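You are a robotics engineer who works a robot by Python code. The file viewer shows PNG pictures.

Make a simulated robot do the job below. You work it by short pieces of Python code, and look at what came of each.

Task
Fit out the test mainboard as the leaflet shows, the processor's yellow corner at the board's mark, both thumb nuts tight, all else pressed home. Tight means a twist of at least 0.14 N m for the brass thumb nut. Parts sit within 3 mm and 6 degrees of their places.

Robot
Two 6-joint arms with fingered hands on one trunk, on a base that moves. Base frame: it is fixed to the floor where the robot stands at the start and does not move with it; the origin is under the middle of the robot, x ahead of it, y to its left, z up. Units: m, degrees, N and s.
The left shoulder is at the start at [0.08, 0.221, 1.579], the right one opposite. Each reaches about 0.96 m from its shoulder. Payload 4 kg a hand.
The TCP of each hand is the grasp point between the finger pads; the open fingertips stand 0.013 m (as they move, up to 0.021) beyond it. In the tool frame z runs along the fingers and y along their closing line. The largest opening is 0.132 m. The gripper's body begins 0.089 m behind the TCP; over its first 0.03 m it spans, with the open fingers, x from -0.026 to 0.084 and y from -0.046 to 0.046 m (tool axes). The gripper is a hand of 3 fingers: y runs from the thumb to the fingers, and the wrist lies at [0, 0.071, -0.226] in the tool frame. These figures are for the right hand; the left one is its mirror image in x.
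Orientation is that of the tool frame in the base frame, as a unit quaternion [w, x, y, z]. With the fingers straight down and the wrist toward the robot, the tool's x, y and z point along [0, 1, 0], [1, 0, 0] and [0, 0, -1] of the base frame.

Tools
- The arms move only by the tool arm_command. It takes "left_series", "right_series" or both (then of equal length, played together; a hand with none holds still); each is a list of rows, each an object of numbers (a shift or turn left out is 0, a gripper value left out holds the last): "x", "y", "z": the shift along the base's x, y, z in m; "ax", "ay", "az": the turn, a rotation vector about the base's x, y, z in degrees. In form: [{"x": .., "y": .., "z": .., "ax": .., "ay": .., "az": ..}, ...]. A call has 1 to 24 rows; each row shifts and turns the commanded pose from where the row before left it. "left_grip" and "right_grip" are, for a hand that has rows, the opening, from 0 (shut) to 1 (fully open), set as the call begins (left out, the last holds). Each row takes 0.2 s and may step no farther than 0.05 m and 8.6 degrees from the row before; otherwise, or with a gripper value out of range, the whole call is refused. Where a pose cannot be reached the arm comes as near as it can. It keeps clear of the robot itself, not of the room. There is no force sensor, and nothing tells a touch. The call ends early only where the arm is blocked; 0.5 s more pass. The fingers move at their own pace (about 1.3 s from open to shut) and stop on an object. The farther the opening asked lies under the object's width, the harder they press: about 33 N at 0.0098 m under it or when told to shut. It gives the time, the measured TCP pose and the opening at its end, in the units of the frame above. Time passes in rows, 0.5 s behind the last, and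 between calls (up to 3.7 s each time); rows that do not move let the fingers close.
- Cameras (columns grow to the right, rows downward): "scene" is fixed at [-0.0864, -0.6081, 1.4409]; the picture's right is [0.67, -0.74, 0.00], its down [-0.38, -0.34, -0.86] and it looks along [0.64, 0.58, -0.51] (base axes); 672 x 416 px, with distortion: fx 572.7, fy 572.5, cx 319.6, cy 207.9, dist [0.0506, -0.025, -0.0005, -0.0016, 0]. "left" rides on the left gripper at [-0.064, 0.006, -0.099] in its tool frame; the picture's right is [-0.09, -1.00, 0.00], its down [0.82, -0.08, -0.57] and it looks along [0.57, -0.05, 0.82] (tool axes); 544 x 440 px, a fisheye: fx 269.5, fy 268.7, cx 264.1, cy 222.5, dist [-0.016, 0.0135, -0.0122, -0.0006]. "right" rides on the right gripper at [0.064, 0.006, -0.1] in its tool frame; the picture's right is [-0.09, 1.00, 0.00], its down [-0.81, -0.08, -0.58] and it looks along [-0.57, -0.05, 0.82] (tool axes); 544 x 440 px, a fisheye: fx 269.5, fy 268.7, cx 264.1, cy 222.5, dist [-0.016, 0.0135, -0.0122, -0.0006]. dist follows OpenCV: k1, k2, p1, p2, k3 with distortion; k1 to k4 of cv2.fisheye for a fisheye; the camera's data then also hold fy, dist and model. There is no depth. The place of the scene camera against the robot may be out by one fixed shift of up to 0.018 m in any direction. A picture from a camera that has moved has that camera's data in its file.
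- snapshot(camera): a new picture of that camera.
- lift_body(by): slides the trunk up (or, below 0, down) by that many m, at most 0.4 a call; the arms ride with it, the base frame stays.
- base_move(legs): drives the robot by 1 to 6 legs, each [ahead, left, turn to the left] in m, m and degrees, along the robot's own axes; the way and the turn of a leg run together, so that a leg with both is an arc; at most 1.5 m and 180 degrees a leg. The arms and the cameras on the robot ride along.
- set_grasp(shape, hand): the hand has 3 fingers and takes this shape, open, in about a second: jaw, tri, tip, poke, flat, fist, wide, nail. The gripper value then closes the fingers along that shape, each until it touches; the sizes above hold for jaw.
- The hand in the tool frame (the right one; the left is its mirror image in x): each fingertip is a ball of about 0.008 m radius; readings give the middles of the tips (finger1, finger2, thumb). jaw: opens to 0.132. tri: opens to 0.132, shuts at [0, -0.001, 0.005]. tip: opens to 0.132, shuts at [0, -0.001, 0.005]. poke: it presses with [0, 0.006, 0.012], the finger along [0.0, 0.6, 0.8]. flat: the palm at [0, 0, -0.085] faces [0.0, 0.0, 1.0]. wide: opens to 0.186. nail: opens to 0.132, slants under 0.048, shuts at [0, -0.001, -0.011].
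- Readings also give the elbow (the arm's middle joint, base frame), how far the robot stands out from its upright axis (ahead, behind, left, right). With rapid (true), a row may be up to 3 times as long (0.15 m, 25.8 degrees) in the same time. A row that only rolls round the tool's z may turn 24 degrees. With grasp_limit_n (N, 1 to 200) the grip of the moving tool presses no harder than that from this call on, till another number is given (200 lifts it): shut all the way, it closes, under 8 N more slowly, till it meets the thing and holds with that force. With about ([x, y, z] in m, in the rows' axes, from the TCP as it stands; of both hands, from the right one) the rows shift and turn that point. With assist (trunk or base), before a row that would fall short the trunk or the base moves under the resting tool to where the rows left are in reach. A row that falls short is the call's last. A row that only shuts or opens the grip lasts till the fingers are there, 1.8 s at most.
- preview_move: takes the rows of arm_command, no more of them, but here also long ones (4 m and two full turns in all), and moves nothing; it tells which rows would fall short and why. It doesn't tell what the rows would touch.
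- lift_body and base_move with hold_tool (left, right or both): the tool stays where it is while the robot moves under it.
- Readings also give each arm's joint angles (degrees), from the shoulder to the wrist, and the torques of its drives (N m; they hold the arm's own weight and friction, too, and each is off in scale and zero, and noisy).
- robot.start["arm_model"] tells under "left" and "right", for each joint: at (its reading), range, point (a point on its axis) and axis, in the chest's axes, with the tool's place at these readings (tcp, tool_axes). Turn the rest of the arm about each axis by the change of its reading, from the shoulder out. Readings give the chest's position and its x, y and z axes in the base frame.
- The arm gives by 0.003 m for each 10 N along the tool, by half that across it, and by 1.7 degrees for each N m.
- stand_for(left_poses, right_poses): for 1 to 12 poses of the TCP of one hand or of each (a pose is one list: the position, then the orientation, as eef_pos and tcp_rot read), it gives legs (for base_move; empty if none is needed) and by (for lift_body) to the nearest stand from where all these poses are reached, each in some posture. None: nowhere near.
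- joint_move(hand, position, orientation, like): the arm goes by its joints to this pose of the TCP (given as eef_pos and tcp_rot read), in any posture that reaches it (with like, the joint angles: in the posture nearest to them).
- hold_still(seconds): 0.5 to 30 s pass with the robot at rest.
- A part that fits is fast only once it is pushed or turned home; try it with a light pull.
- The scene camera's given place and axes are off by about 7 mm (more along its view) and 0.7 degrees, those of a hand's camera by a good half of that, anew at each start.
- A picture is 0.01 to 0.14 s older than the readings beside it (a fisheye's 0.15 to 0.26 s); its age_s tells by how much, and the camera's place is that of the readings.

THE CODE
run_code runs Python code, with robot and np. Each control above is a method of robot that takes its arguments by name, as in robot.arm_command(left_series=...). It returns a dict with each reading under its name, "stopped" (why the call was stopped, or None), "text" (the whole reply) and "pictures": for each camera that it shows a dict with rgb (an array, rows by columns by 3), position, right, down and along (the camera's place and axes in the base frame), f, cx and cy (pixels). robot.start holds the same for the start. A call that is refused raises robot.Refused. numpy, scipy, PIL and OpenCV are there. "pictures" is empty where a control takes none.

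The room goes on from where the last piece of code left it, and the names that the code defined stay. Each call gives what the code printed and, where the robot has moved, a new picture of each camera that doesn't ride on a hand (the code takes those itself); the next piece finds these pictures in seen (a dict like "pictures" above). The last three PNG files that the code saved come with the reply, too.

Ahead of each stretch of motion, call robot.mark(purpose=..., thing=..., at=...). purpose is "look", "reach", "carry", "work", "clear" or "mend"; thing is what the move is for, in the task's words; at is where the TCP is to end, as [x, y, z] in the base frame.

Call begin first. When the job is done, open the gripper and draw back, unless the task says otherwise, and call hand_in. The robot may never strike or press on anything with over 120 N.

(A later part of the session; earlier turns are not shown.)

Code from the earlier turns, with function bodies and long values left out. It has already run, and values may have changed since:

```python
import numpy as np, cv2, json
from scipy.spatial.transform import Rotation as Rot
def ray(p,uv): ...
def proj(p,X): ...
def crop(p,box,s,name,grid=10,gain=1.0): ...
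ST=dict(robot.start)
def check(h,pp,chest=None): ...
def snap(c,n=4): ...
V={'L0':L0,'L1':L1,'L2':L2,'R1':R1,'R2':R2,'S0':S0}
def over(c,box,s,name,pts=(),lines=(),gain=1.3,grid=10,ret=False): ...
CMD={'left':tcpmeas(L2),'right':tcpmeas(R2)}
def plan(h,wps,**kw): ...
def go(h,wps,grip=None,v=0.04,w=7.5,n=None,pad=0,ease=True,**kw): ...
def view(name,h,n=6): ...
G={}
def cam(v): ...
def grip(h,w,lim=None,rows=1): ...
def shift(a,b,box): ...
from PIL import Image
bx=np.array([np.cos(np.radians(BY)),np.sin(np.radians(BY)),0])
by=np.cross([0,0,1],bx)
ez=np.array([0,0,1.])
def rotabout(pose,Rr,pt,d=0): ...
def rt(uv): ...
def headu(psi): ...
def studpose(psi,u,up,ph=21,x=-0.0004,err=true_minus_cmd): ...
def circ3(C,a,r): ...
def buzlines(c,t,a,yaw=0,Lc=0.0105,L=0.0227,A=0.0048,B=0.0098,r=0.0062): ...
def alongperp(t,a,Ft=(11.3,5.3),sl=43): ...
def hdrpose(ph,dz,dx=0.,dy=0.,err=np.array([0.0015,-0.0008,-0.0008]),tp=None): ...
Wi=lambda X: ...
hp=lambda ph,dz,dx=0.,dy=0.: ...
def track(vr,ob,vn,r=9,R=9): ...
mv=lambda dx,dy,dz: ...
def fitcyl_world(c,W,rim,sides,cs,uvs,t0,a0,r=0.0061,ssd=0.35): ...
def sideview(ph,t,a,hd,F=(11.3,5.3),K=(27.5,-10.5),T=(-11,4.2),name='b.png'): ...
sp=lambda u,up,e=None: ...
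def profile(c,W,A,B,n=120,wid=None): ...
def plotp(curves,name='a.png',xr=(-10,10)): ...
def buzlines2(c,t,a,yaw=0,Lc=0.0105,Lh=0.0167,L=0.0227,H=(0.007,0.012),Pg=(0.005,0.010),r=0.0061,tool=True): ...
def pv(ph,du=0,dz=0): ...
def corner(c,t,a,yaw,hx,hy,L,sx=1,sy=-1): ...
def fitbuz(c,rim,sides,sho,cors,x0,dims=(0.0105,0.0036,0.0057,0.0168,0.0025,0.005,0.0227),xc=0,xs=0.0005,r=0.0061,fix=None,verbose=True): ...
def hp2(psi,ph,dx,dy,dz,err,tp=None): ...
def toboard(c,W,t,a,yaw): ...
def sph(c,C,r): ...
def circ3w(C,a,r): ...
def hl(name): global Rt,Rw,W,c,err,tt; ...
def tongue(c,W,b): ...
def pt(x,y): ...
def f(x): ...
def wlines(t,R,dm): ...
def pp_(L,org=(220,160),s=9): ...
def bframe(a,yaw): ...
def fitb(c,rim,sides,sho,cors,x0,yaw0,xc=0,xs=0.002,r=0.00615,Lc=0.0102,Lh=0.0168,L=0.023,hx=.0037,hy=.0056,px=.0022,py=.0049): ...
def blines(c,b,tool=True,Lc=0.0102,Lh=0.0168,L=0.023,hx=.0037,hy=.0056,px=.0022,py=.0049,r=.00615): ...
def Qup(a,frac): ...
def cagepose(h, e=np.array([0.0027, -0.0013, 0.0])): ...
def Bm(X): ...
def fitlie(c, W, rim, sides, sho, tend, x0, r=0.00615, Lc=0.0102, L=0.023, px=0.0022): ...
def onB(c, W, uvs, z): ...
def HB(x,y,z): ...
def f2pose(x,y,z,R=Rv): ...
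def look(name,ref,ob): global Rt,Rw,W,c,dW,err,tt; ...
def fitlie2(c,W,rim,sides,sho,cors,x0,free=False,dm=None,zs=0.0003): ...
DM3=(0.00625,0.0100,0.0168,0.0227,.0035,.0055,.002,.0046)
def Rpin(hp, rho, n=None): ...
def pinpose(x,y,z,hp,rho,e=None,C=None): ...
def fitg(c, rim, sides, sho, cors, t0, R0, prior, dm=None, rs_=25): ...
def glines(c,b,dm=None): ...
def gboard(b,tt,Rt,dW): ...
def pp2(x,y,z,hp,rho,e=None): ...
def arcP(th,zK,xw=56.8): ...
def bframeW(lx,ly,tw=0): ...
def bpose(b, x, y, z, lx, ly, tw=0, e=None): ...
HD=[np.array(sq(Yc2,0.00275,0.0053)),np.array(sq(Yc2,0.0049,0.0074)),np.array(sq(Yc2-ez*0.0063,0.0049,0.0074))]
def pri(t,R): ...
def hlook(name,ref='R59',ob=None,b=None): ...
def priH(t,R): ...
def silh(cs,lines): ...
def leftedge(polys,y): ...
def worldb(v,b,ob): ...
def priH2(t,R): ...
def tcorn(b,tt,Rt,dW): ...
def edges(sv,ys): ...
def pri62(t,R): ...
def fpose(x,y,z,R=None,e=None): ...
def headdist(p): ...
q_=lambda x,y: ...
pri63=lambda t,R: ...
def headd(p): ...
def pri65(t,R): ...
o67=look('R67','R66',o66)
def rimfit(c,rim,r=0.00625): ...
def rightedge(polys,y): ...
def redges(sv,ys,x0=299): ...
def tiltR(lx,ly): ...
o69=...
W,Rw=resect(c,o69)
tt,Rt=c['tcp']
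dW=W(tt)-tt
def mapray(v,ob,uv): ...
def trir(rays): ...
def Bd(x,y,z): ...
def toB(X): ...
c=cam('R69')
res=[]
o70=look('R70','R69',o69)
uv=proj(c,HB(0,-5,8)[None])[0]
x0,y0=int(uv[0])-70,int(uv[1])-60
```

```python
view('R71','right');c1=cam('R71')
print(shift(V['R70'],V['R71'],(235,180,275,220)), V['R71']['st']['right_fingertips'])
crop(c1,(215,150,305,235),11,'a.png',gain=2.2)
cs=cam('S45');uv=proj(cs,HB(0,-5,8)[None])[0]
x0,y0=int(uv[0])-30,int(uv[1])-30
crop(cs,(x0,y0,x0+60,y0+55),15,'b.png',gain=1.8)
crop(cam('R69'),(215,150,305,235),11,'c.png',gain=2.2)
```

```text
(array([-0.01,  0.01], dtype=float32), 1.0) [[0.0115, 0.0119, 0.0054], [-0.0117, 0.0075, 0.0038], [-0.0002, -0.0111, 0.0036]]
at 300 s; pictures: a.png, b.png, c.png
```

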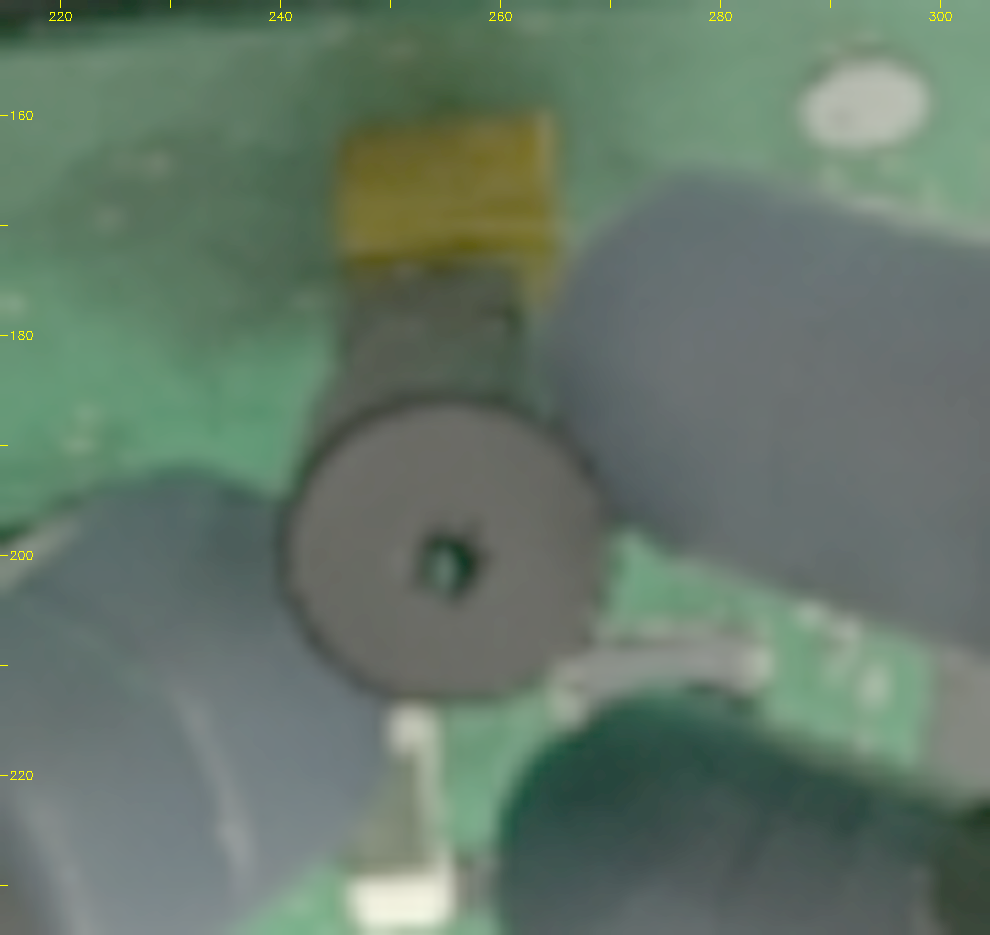

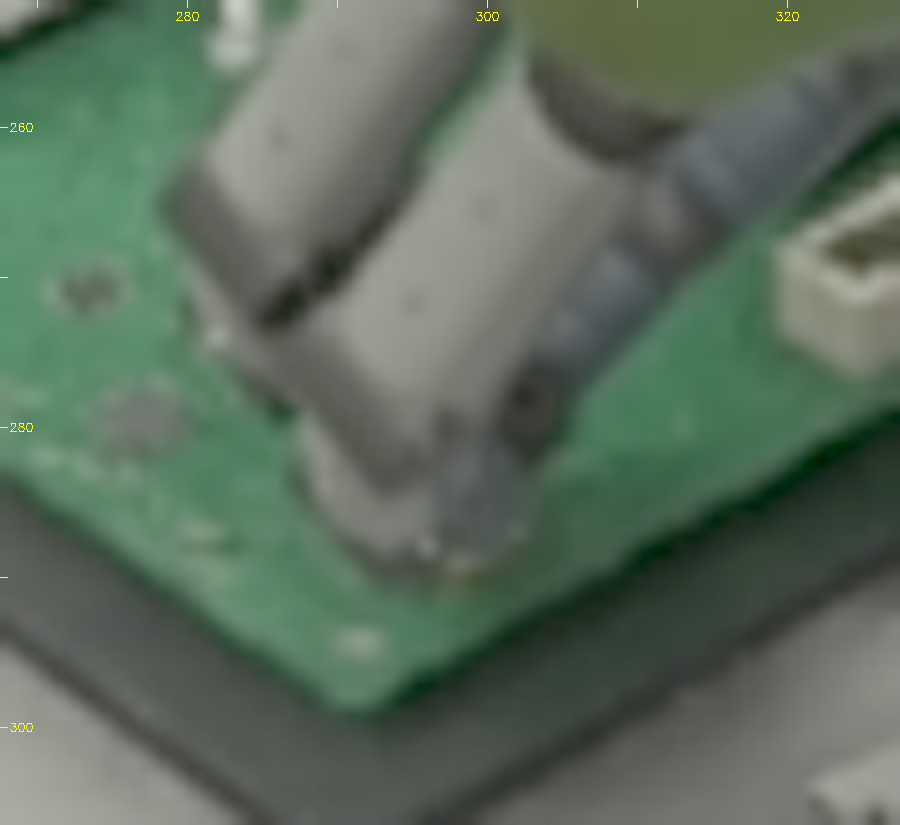

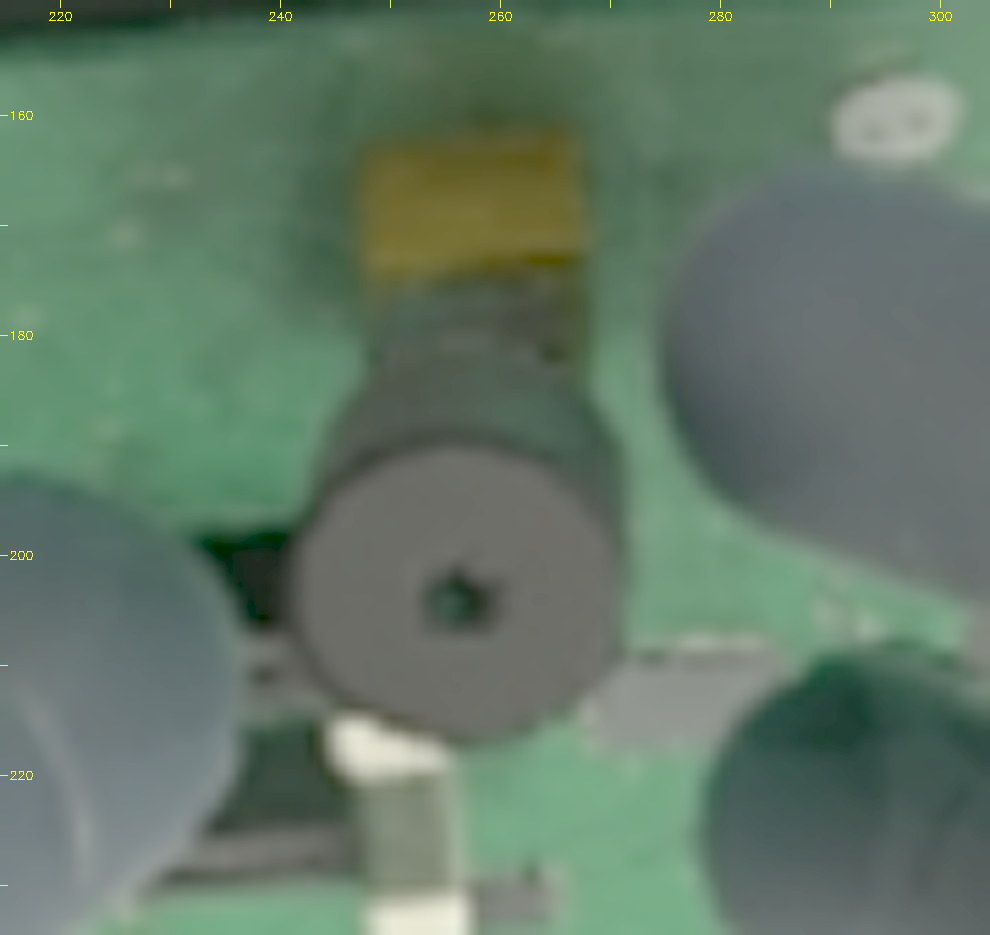

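```python
def rimpts(c,cen,r0,angs,sign=1):
    g=cv2.GaussianBlur(c['rgb'].astype(np.float32).mean(2),(0,0),0.5);out=[]
    for a in np.radians(angs):
        rs=np.arange(r0-3,r0+3.01,0.1);P=np.array(cen)+np.outer(rs,[np.cos(a),np.sin(a)])
        v=cv2.remap(g,P[:,0].astype(np.float32)[None],P[:,1].astype(np.float32)[None],cv2.INTER_CUBIC)[0]
        d=np.gradient(v);i=np.argmin(d) if sign>0 else np.argmax(d);out.append(P[i])
    return np.array(out)
for v,ob,cen in(('R69',o69,(256.0,203.5)),('R70',o70,(254.8,199.5))):
    c_=cam(v);P=rimpts(c_,cen,14,np.r_[np.arange(150,361,10)])
    el=cv2.fitEllipse(P.astype(np.float32));print(v,np.round(el[0],1),np.round(el[1],1),round(el[2]))
    o,d=mapray(v,ob,cen)
    print([(s,Bm(o+d*s/1e3).round(1).tolist()) for s in (112,114,116,118,120,122)])
    tt_,Rt_=c_['tcp'];dd=ray(c_,[cen])[0]
    print('tool',[(s,(Rt_.T@(c_['position']+dd*s/1e3-tt_)*1e3).round(1).tolist()) for s in (112,114,116,118,120)])
c=cam('R70')
tips=np.array(c['st']['right_fingertips']);print(proj(c,tt+tips@Rt.T))
for k in ('S44','S45'):
    print(k,proj(cam(k),np.array([HB(2,-12.4,20.6),HB(2,-10.5,17.2)])))
crop(cam('S44'),(290,266,316,292),30,'a.png',gain=2.0);crop(cam('S45'),(290,266,316,292),30,'b.png',gain=2.0)
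```

```text
R69 [255.6 202.6] [24.2 27.9] 82
[(112, [2.1, -11.4, 19.9]), (114, [2.1, -9.7, 18.8]), (116, [2.2, -8.1, 17.7]), (118, [2.2, -6.4, 16.6]), (120, [2.2, -4.7, 15.5]), (122, [2.3, -3.0, 14.5])]
tool [(112, [6.4, 0.8, -2.1]), (114, [5.3, 0.7, -0.4]), (116, [4.3, 0.6, 1.3]), (118, [3.3, 0.4, 3.0]), (120, [2.3, 0.3, 4.7])]
R70 [254.6 198.3] [22.7 27.5] 75
[(112, [1.3, -13.8, 20.8]), (114, [1.4, -12.2, 19.6]), (116, [1.4, -10.5, 18.5]), (118, [1.4, -8.8, 17.4]), (120, [1.5, -7.2, 16.3]), (122, [1.5, -5.5, 15.2])]
tool [(112, [7.8, 0.5, -1.3]), (114, [6.8, 0.3, 0.4]), (116, [5.8, 0.2, 2.2]), (118, [4.8, 0.0, 3.9]), (120, [3.9, -0.1, 5.6])]
[[280.65407927 182.1071302 ]
 [274.59120016 228.47143339]
 [231.51176716 211.68314234]]
S44 [[302.67213962 277.98899592]
 [301.93771298 279.10875071]]
S45 [[302.67213962 277.98899592]
 [301.93771298 279.10875071]]
at 300 s; pictures: a.png, b.png
```

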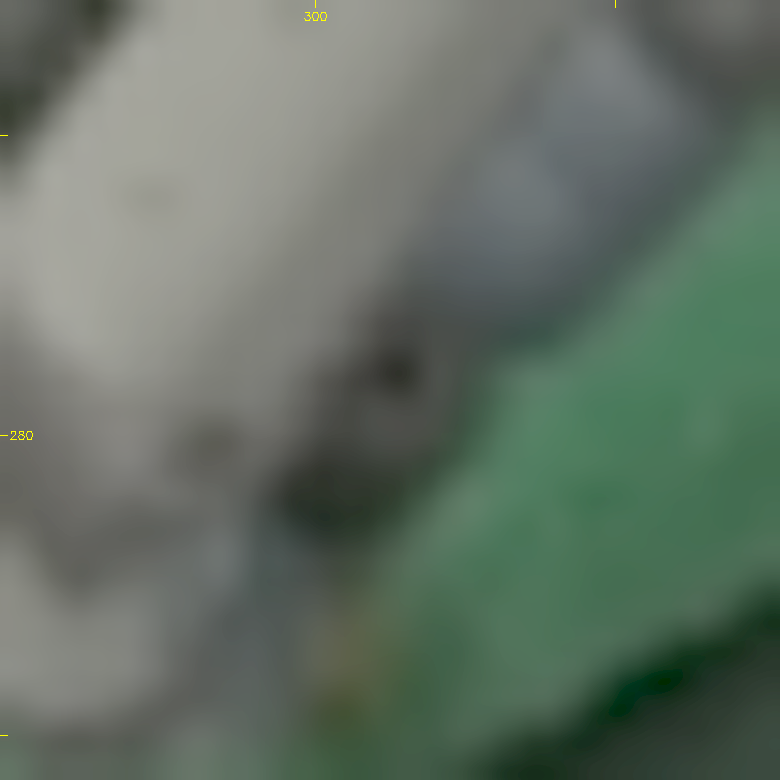

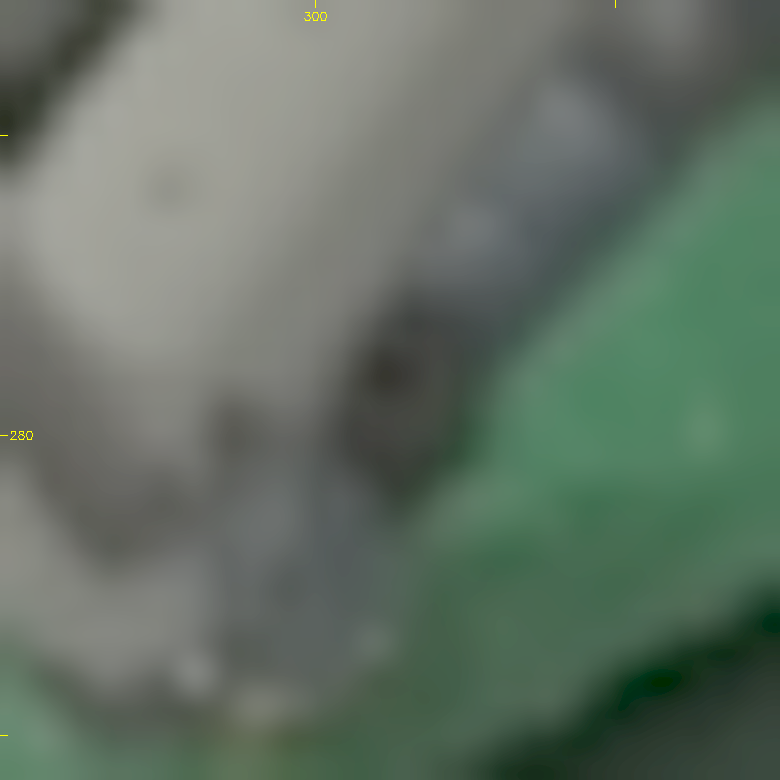

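```python
topW=HB(1.35,-12.6,20.0); RbW=bframeW(3,-32.7,0)
ptrue=tt-dW
bq=(Rt.T@(topW-ptrue),Rt.T@RbW); gboard(bq,tt,Rt,dW); print(tcorn(bq,tt,Rt,dW))
p0,R0c=CMD['right']; eNow=ptrue-p0; print(eNow*1e3)
piv=HB(0.15,-5.2,0)-eNow
def upr(f,dy=0,dz=0,dx=0,start=(p0,R0c)):
    Rr=Rot.from_rotvec(f*Rot.from_matrix(bframeW(0,0,0)@RbW.T).as_rotvec()).as_matrix()
    return rotabout(start,Rr,piv,(bx*dx+by*dy+ez*dz)/1e3)
wp=[upr(0.2,-0.6,-0.4),upr(0.4,-0.8,-0.7),upr(0.62,-0.8,-0.9)]
print(check('right',plan('right',wp+[upr(1,-0.8,-1.2)],w=5)))
robot.mark(purpose='work',thing='buzzer',at=[round(float(a),4) for a in upr(1,-0.8,-4)[0]])
go('right',wp,w=5,pad=2)
o72=look('R72','R70',o70)
V['S46']=snap('scene',20); G['dv_S46']=G['dv_S0']
print(ST['right_fingertips']);gboard(bq,tt,Rt,dW); print(tcorn(bq,tt,Rt,dW))
over(c,(215,150,305,235),11,'a.png',lines=glines(c,bq)+[[W(p) for p in l] for l in HD],gain=2.0)
crop(c,(215,150,305,235),11,'b.png',gain=2.2)
```

```text
BOARD top [  1.3 -12.6  20. ] foot [ 0.3 -0.3  0.9] lean x 3.0 y -32.7; wide axis heading 90.0 slope 32.7
[[2.3, 3.6, 3.3], [2.3, -4.2, -1.6], [-1.6, 3.5, 3.5], [-1.6, -4.3, -1.5]]
[ 2.5561514  -0.39652957 -0.3487436 ]
([7, 18, 32, 42, 46, 48, 50, 52, 53], array([ -47.,  -13.,    0.,   85.,  -41.,  -56., -114.]))
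right t302.4 at [ 0.4601 -0.0583  0.8446] err mm [ 4.  -1.1 -1.5] deg [ 0.14  0.11 -0.17] w 0.0092 q [-37.3, -17.7, 0.0, 89.5, -31.3, -41.6, -119.8] tau [-0.87, 2.82, -2.62, 7.65, -0.11, 0.54, 0.34] stopped None
t [ 0.4603 -0.0587  0.8438] ypr [-0.12 -0.36  0.42] sd [0.2  0.25 0.4 ] [0.2  0.32 0.15] rms px 0.77
world seen shifted by mm [ 0.6  -0.14 -1.05] {'hsL': [0.0, -0.2], 'sNR': [-0.1, 1.0], 'sFR': [-0.6, 1.1], 'cC': [0.7, -0.2], 'r2n': [-0.1, 0.2], 'wNR': [0.4, -1.0], 'wNL': [-2.1, 0.3], 'wFR': [1.3, -1.4]}
err [ 3.03 -1.21 -0.22] tips [[-10.2, -11.0, 14.9], [-9.4, 11.9, 17.9], [15.4, 0.8, 16.7]]
[[0.0115, 0.0119, 0.0054], [-0.0116, 0.0105, 0.0047], [0.0004, -0.014, 0.0043]]
BOARD top [ 1.3 -6.8 20.5] foot [ 1.  -1.8 -1.6] lean x 0.9 y -12.7; wide axis heading 90.2 slope 12.7
[[2.9, 2.7, -0.6], [3.0, -6.3, -2.6], [-1.1, 2.7, -0.6], [-1.0, -6.3, -2.6]]
at 302 s; pictures: scene, a.png, b.png
```

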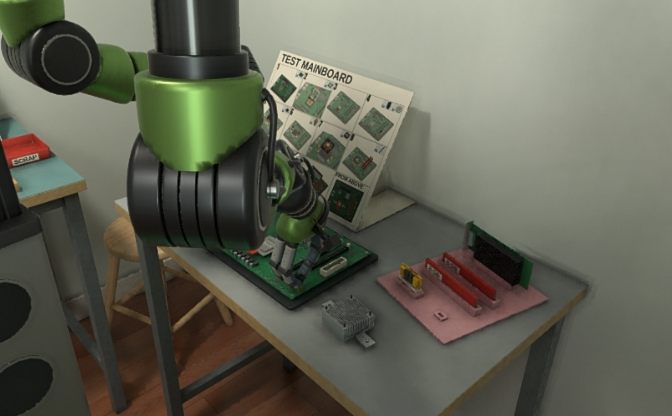

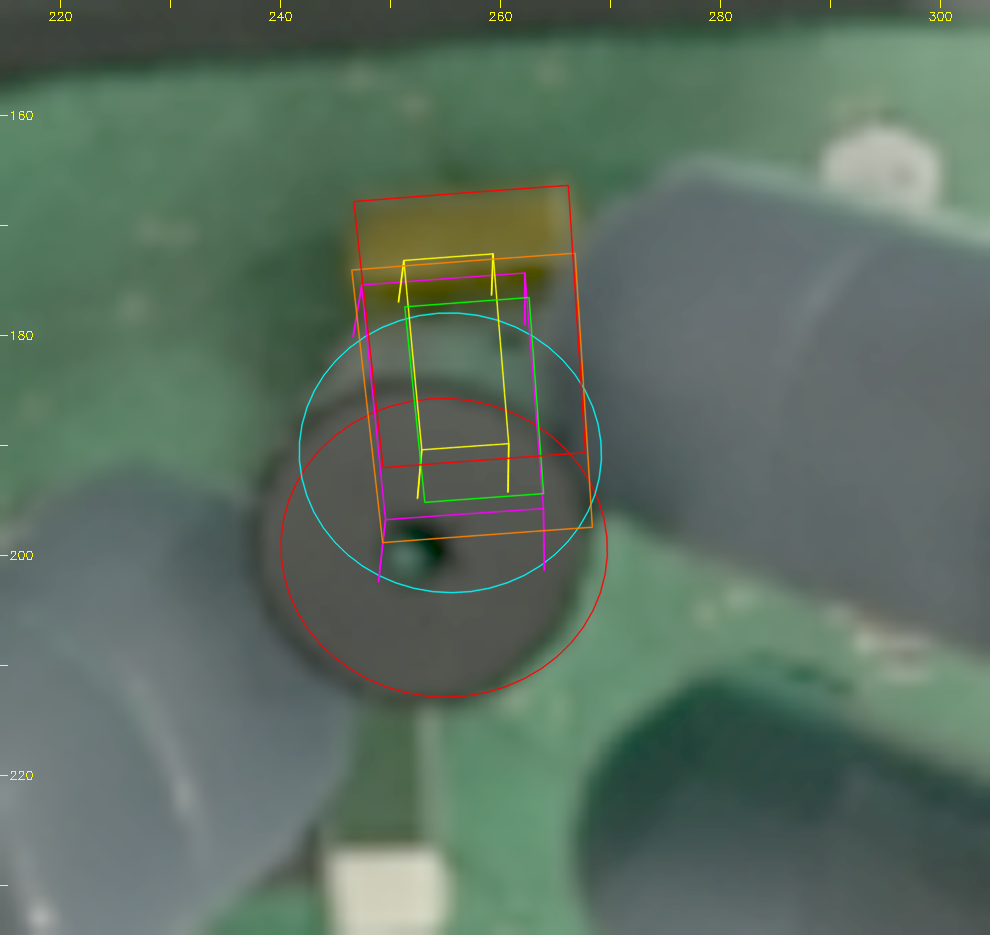

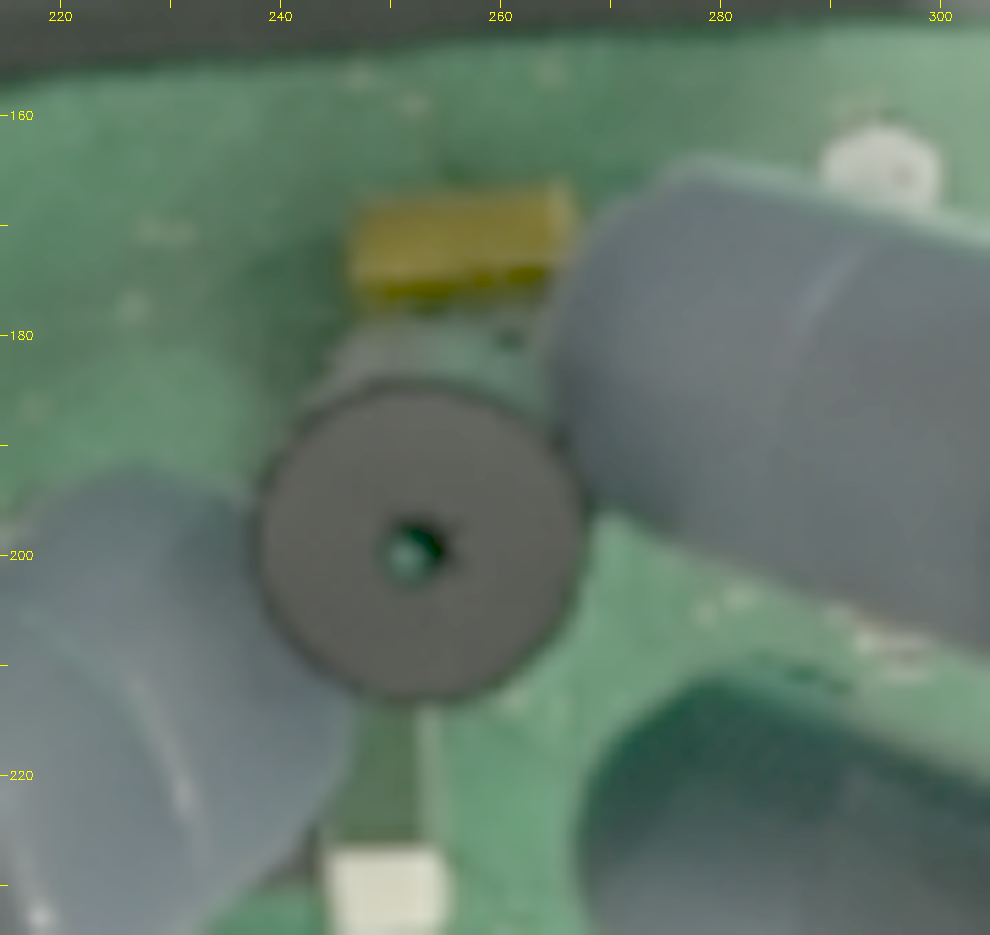

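```python
o72=look('R72','R67',o67)
def toprays(v,ob,cen,ss=(108,110,112,114,116,118)):
    o,d=mapray(v,ob,cen);print([(s,Bm(o+d*s/1e3).round(1).tolist()) for s in ss]);return o,d
r72=toprays('R72',o72,(252.6,198.7))
def darkring(c,cen,r0,angs):
    g=cv2.GaussianBlur(c['rgb'].astype(np.float32).mean(2),(0,0),0.4);out=[]
    for a in np.radians(angs):
        rs=np.arange(r0-2.5,r0+2.51,0.05);P=np.array(cen)+np.outer(rs,[np.cos(a),np.sin(a)])
        v=cv2.remap(g,P[:,0].astype(np.float32)[None],P[:,1].astype(np.float32)[None],cv2.INTER_CUBIC)[0]
        d=np.gradient(cv2.GaussianBlur(v[None],(0,0),3)[0]);out.append(P[np.argmax(d)])
    return np.array(out)
for v,cen in(('R69',(256.0,203.5)),('R70',(254.8,199.5)),('R72',(252.6,198.7))):
    P=darkring(cam(v),cen,14.6,np.arange(0,360,10));el=cv2.fitEllipse(P.astype(np.float32));print(v,np.round(el[0],1),np.round(el[1],1),round(el[2]))
cs=cam('S46')
crop(cs,(284,264,314,294),30,'a.png',gain=2.0)
print(proj(cs,np.array([Bm_ for Bm_ in [r72[0]+r72[1]*s/1e3 for s in (108,112,116)]])))
view('L77','left');cl=cam('L77');uv=proj(cl,HB(0,0,10)[None])[0];print(uv)
Image.fromarray(V['L77']['rgb']).save('b.png')
```

```text
t [ 0.4603 -0.0586  0.844 ] ypr [ 0.    0.07 -0.18] sd [0.15 0.27 0.39] [0.19 0.21 0.08] rms px 0.87
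world seen shifted by mm [ 0.64  0.02 -0.83] {'hsL': [-0.1, -0.3], 'sFR': [-0.1, -0.6], 'studR': [-0.3, 3.3], 'studL': [0.5, 1.1], 'cC': [-0.0, -0.3], 'r1n': [-0.3, -0.4], 'r2n': [0.0, 0.0], 'wNR': [0.4, 1.2], 'wNL': [0.7, 0.3], 'cB': [-0.4, -2.0]}
err [ 2.99 -1.37 -0.44] tips [[-10.2, -11.2, 14.6], [-9.5, 11.8, 17.7], [15.4, 0.6, 16.4]]
[(108, [1.9, -10.5, 24.5]), (110, [2.0, -9.4, 22.9]), (112, [2.1, -8.2, 21.3]), (114, [2.2, -7.0, 19.6]), (116, [2.3, -5.8, 18.0]), (118, [2.4, -4.7, 16.4])]
R69 [256.6 202.8] [30.  31.7] 92
R70 [255.2 199.4] [29.9 32.1] 86
R72 [252.7 198.7] [30.8 32.3] 78
[[301.87603134 275.6634344 ]
 [301.05767857 276.54915763]
 [300.24464889 277.429129  ]]
[-54.98639277  84.75191769]
at 302 s; pictures: a.png, b.png
```

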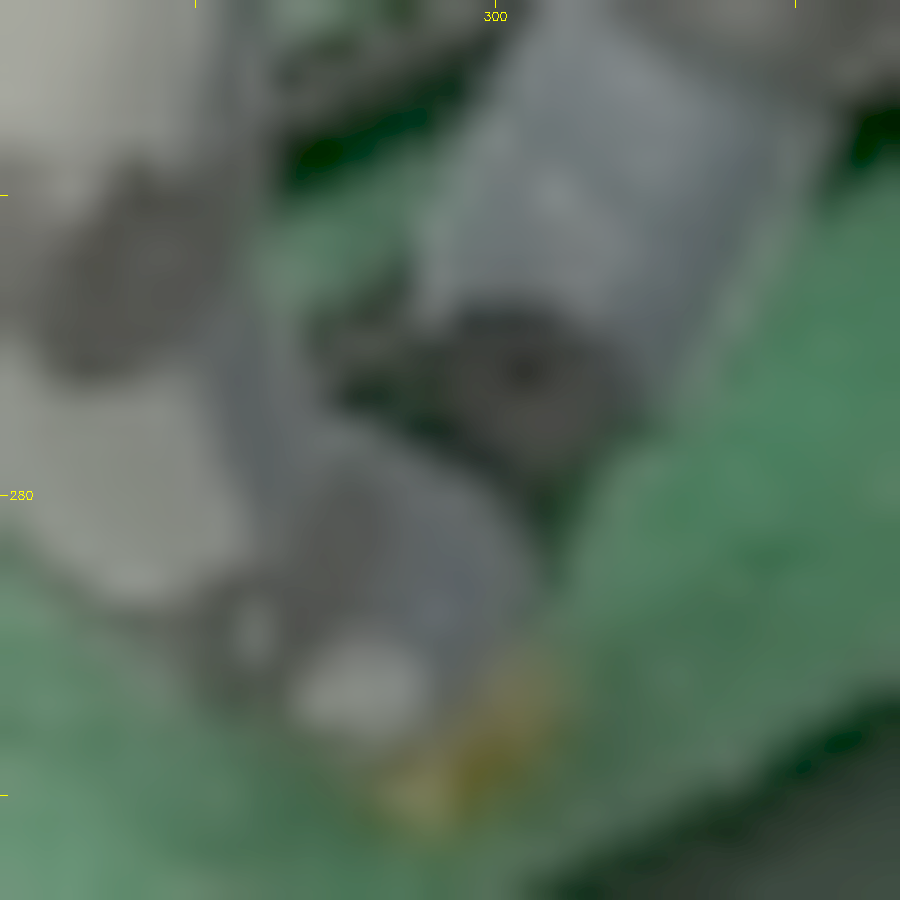

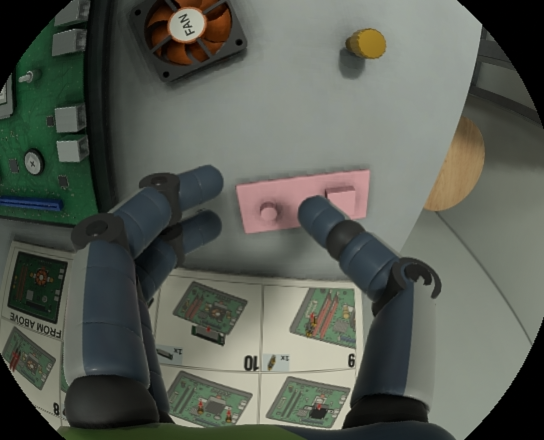

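```python
topW=HB(2.1,-8.3,21.4); RbW=bframeW(5,-20.3,0)
ptrue=tt-dW
bq=(Rt.T@(topW-ptrue),Rt.T@RbW); gboard(bq,tt,Rt,dW); print(tcorn(bq,tt,Rt,dW))
p0,R0c=CMD['right']; eNow=ptrue-p0; print(eNow*1e3)
piv=HB(0.15,-5.2,0)-eNow
def upr(f,dy=0,dz=0,dx=0):
    Rr=Rot.from_rotvec(f*Rot.from_matrix(bframeW(0,0,0)@RbW.T).as_rotvec()).as_matrix()
    return rotabout((p0,R0c),Rr,piv,(bx*dx+by*dy+ez*dz)/1e3)
wp=[upr(0.33,-0.1,-0.2),upr(0.66,-0.1,-0.5),upr(1,0,-0.9)]
print(check('right',plan('right',wp,w=5)))
go('right',wp,w=5,pad=2)
o73=look('R73','R72',o72)
V['S47']=snap('scene',20); G['dv_S47']=G['dv_S0']
print(ST['right_fingertips']);gboard(bq,tt,Rt,dW); print(tcorn(bq,tt,Rt,dW))
over(c,(215,150,305,235),11,'a.png',lines=glines(c,bq)+[[W(p) for p in l] for l in HD],gain=2.0)
crop(c,(215,150,305,235),11,'b.png',gain=2.2)
crop(cam('S47'),(282,262,312,292),30,'c.png',gain=2.0)
```

```text
BOARD top [ 2.1 -8.3 21.4] foot [ 0.2 -0.5  0.2] lean x 5.0 y -20.2; wide axis heading 90.0 slope 20.3
[[2.2, 3.9, 1.6], [2.2, -4.7, -1.6], [-1.7, 3.8, 1.9], [-1.7, -4.8, -1.3]]
[ 2.99434958 -1.3721491  -0.44300099]
([47, 48, 50, 51, 53, 52, 51], array([ -53.,   -9.,    0.,   80.,  -49.,  -64., -109.]))
right t304.1 at [ 0.4582 -0.0505  0.8421] err mm [ 3.1 -0.3  0. ] deg [ 0.01 -0.12  0.04] w 0.0074 q [-53.1, -8.9, 0.0, 79.1, -49.1, -63.4, -108.6] tau [-0.7, 3.48, -2.5, 7.57, -0.47, -0.1, 0.28] stopped None
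t [ 0.4583 -0.0506  0.843 ] ypr [ 0.    0.22 -0.32] sd [0.17 0.19 0.39] [0.17 0.2  0.11] rms px 0.39
world seen shifted by mm [0.16 0.13 1.01] {'hsL': [0.3, -0.1], 'sFR': [-0.1, -0.3], 'cC': [0.4, 0.2], 'r1n': [-0.0, -0.2], 'r2n': [-0.7, -0.2], 'wNR': [1.0, 0.2], 'wNL': [-0.6, 0.7]}
err [ 2.85 -0.69 -1.12] tips [[-11.6, -5.1, 13.3], [-10.5, 17.5, 8.3], [11.7, 6.4, 13.0]]
[[0.0115, 0.0119, 0.0054], [-0.0116, 0.0105, 0.0047], [0.0006, -0.0116, 0.0043]]
BOARD top [ 0.2 -0.  19.7] foot [ 0.2 -0.1 -3. ] lean x -0.1 y 0.1; wide axis heading 90.2 slope -0.1
[[2.2, 4.5, -3.0], [2.2, -4.7, -3.0], [-1.8, 4.5, -3.0], [-1.8, -4.7, -3.0]]
at 304 s; pictures: scene, a.png, b.png, c.png
```

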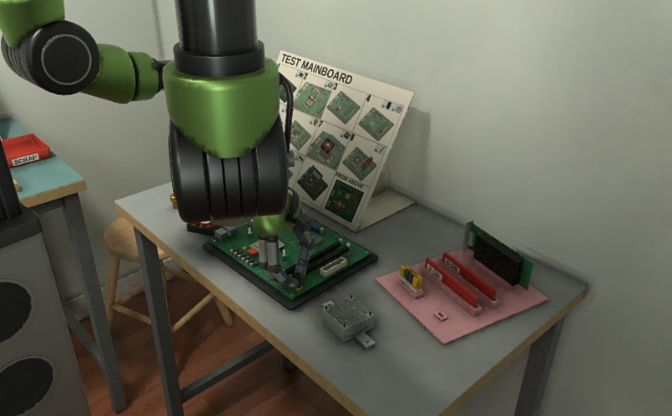

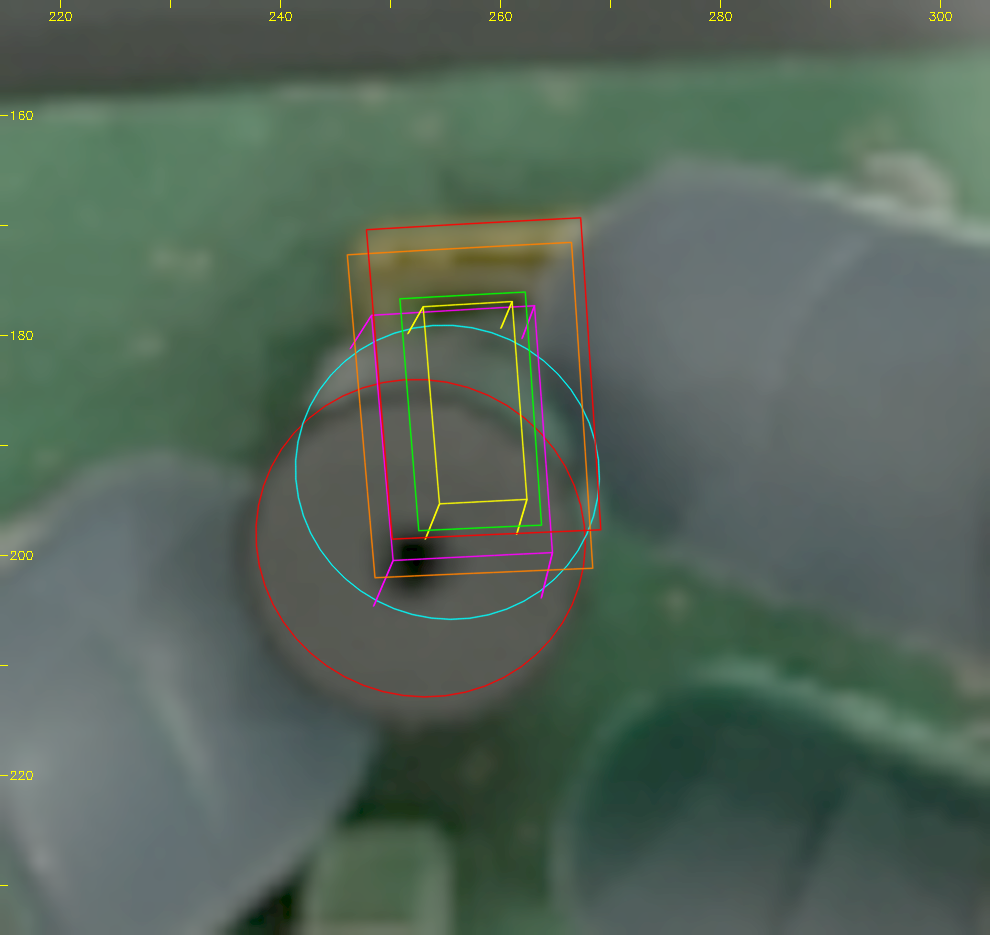

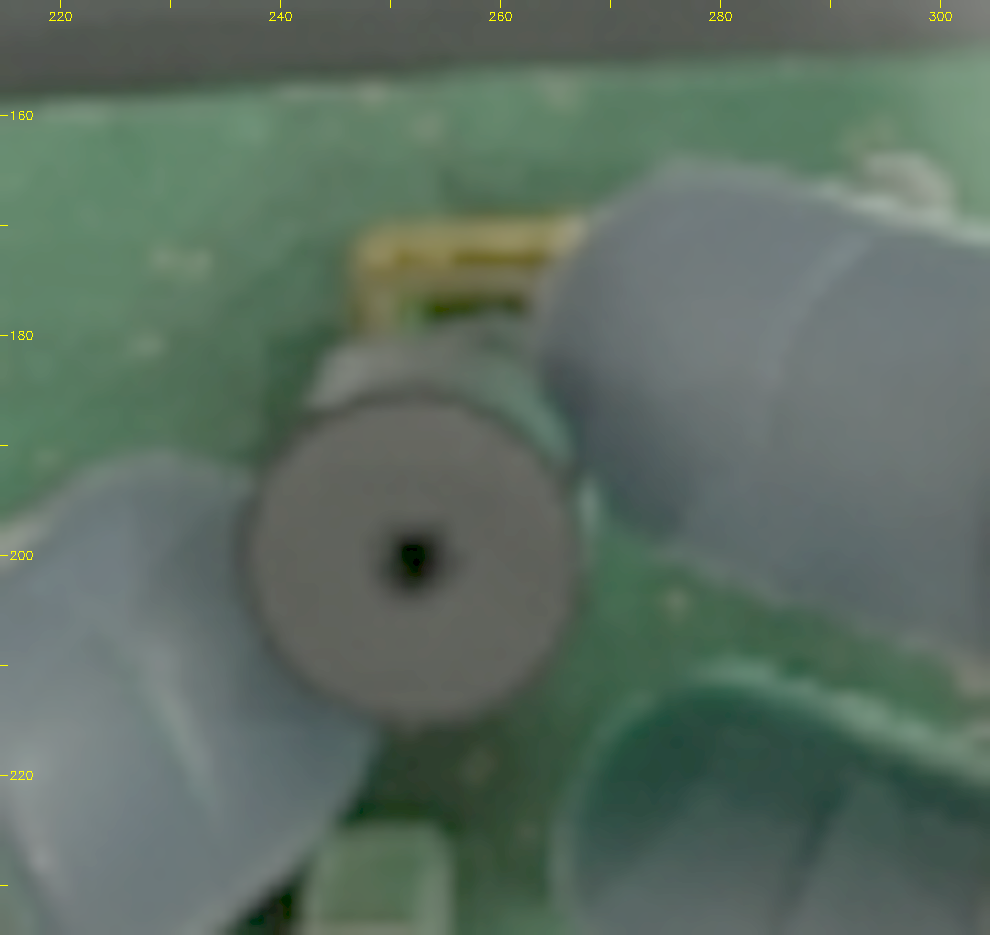

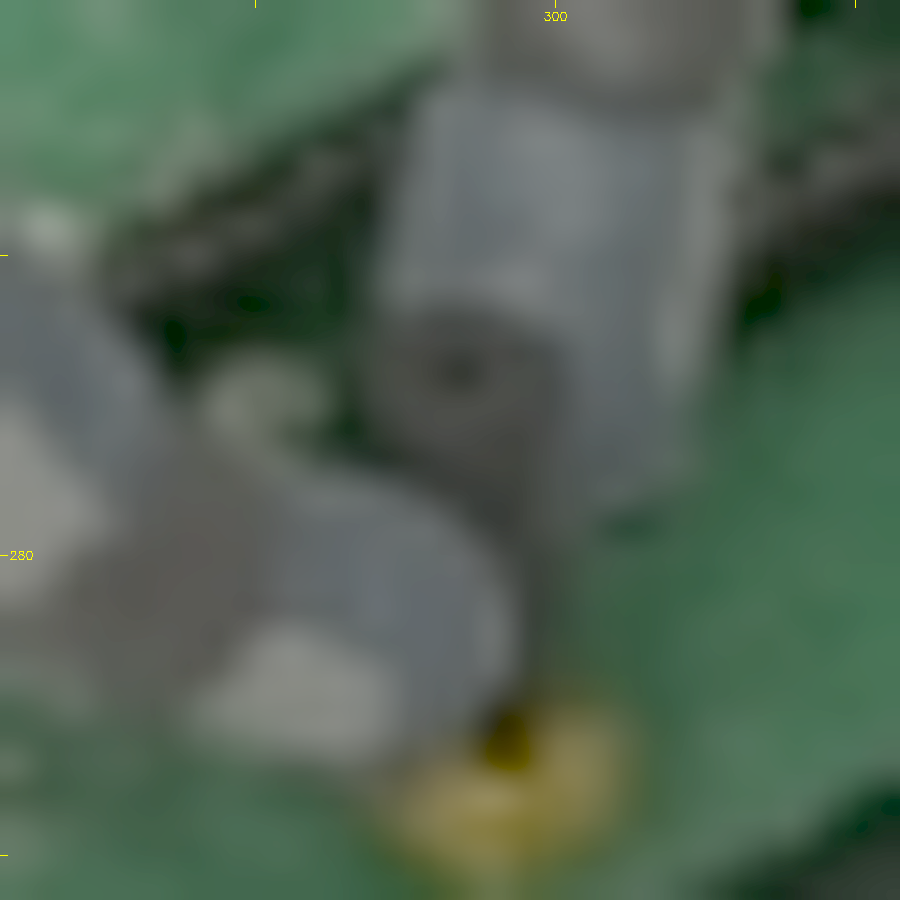

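```python
r73=toprays('R73',o73,(252.2,200.2),ss=(106,108,110,112,114,116))
cs=cam('S47')
print(proj(cs,np.array([r73[0]+r73[1]*s/1e3 for s in (106,108,110,112,114,116)])))
P=darkring(c,(252.2,200.2),14.9,np.arange(0,360,10));el=cv2.fitEllipse(P.astype(np.float32));print(np.round(el[0],1),np.round(el[1],1),round(el[2]))
over(cs,(282,262,312,292),30,'a.png',lines=HD+wlines(HB(0.2,0.3,22.7),bframeW(0,0,0),DM3)[:2],gain=2.0)
# luminance only
g=cv2.cvtColor(c['rgb'],cv2.COLOR_RGB2YCrCb)[...,0]
print(list(range(246,267)))
for y in range(168,186): print(y,' '.join('%3d'%v for v in g[y,246:267]))
gg=dict(c);gg['rgb']=np.dstack([g]*3)
crop(gg,(238,164,274,194),26,'b.png',gain=2.0)
```

```text
[(106, [-0.4, -1.0, 25.4]), (108, [-0.1, -0.5, 23.5]), (110, [0.1, 0.1, 21.6]), (112, [0.4, 0.6, 19.7]), (114, [0.7, 1.2, 17.8]), (116, [1.0, 1.7, 15.9])]
[[297.09988139 273.33315424]
 [297.01831598 274.03491717]
 [296.93698575 274.73461347]
 [296.85588965 275.43225254]
 [296.77502663 276.12784374]
 [296.69439567 276.82139636]]
[251.5 199.9] [31.5 32.7] 91
code233:4: RuntimeWarning: invalid value encountered in divide
  u=np.cross(a,[0,0,1]);u/=np.linalg.norm(u);w=np.cross(a,u);t=np.linspace(0,2*np.pi,50);return C+r*(np.outer(np.cos(t),u)+np.outer(np.sin(t),w))
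code15:15: RuntimeWarning: invalid value encountered in cast
  q=(((proj(c,D)-o+.5)*s-.5)*16).round().astype(np.int32);cv2.polylines(im,[q],False,cols[i%6],1,cv2.LINE_AA,4)
[246, 247, 248, 249, 250, 251, 252, 253, 254, 255, 256, 257, 258, 259, 260, 261, 262, 263, 264, 265, 266]
168  42  41  41  41  41  41  40  41  39  34  31  30  29  29  31  32  32  32  34  36  38
169  42  42  42  42  42  41  42  42  44  40  36  34  33  33  34  36  36  37  38  43  49
170  39  39  43  47  50  49  50  53  54  52  50  50  51  53  55  56  58  56  58  63  71
171  36  41  49  55  57  56  57  60  61  60  59  59  61  65  67  69  67  63  63  71  75
172  34  44  56  62  61  55  57  59  60  59  54  51  52  56  59  60  57  52  55  64  64
173  33  43  55  60  55  43  44  48  52  51  38  32  32  33  35  35  34  32  37  47  49
174  33  41  45  46  44  40  42  43  43  43  38  37  37  37  38  38  35  34  40  44  43
175  30  37  40  41  41  40  40  40  38  37  37  36  36  38  39  40  40  40  45  43  40
176  29  34  39  43  42  38  36  33  29  28  27  27  26  27  28  28  31  39  44  41  37
177  29  31  38  45  44  36  32  25  18  16  15  14  15  16  16  13  20  32  41  39  36
178  27  27  36  42  42  34  33  22  13  11  13  14  17  21  22  19  21  31  38  35  34
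179  25  26  34  39  41  37  35  27  22  23  26  27  27  29  31  30  31  34  36  33  33
180  24  29  35  40  41  39  37  34  32  33  33  30  28  26  28  31  34  36  34  32  31
181  35  39  42  43  44  41  39  37  38  38  35  32  28  25  26  28  31  34  31  29  29
182  51  52  50  48  47  44  41  39  39  38  35  34  33  33  33  31  31  30  26  25  26
183  54  55  50  46  45  43  40  39  38  37  37  36  36  37  39  38  34  30  24  21  21
184  55  51  44  40  37  35  32  32  33  34  35  36  37  39  41  40  39  33  23  19  20
185  46  38  32  29  28  27  26  25  26  28  28  32  34  38  40  42  41  35  24  18  18
at 304 s; pictures: a.png, b.png
```

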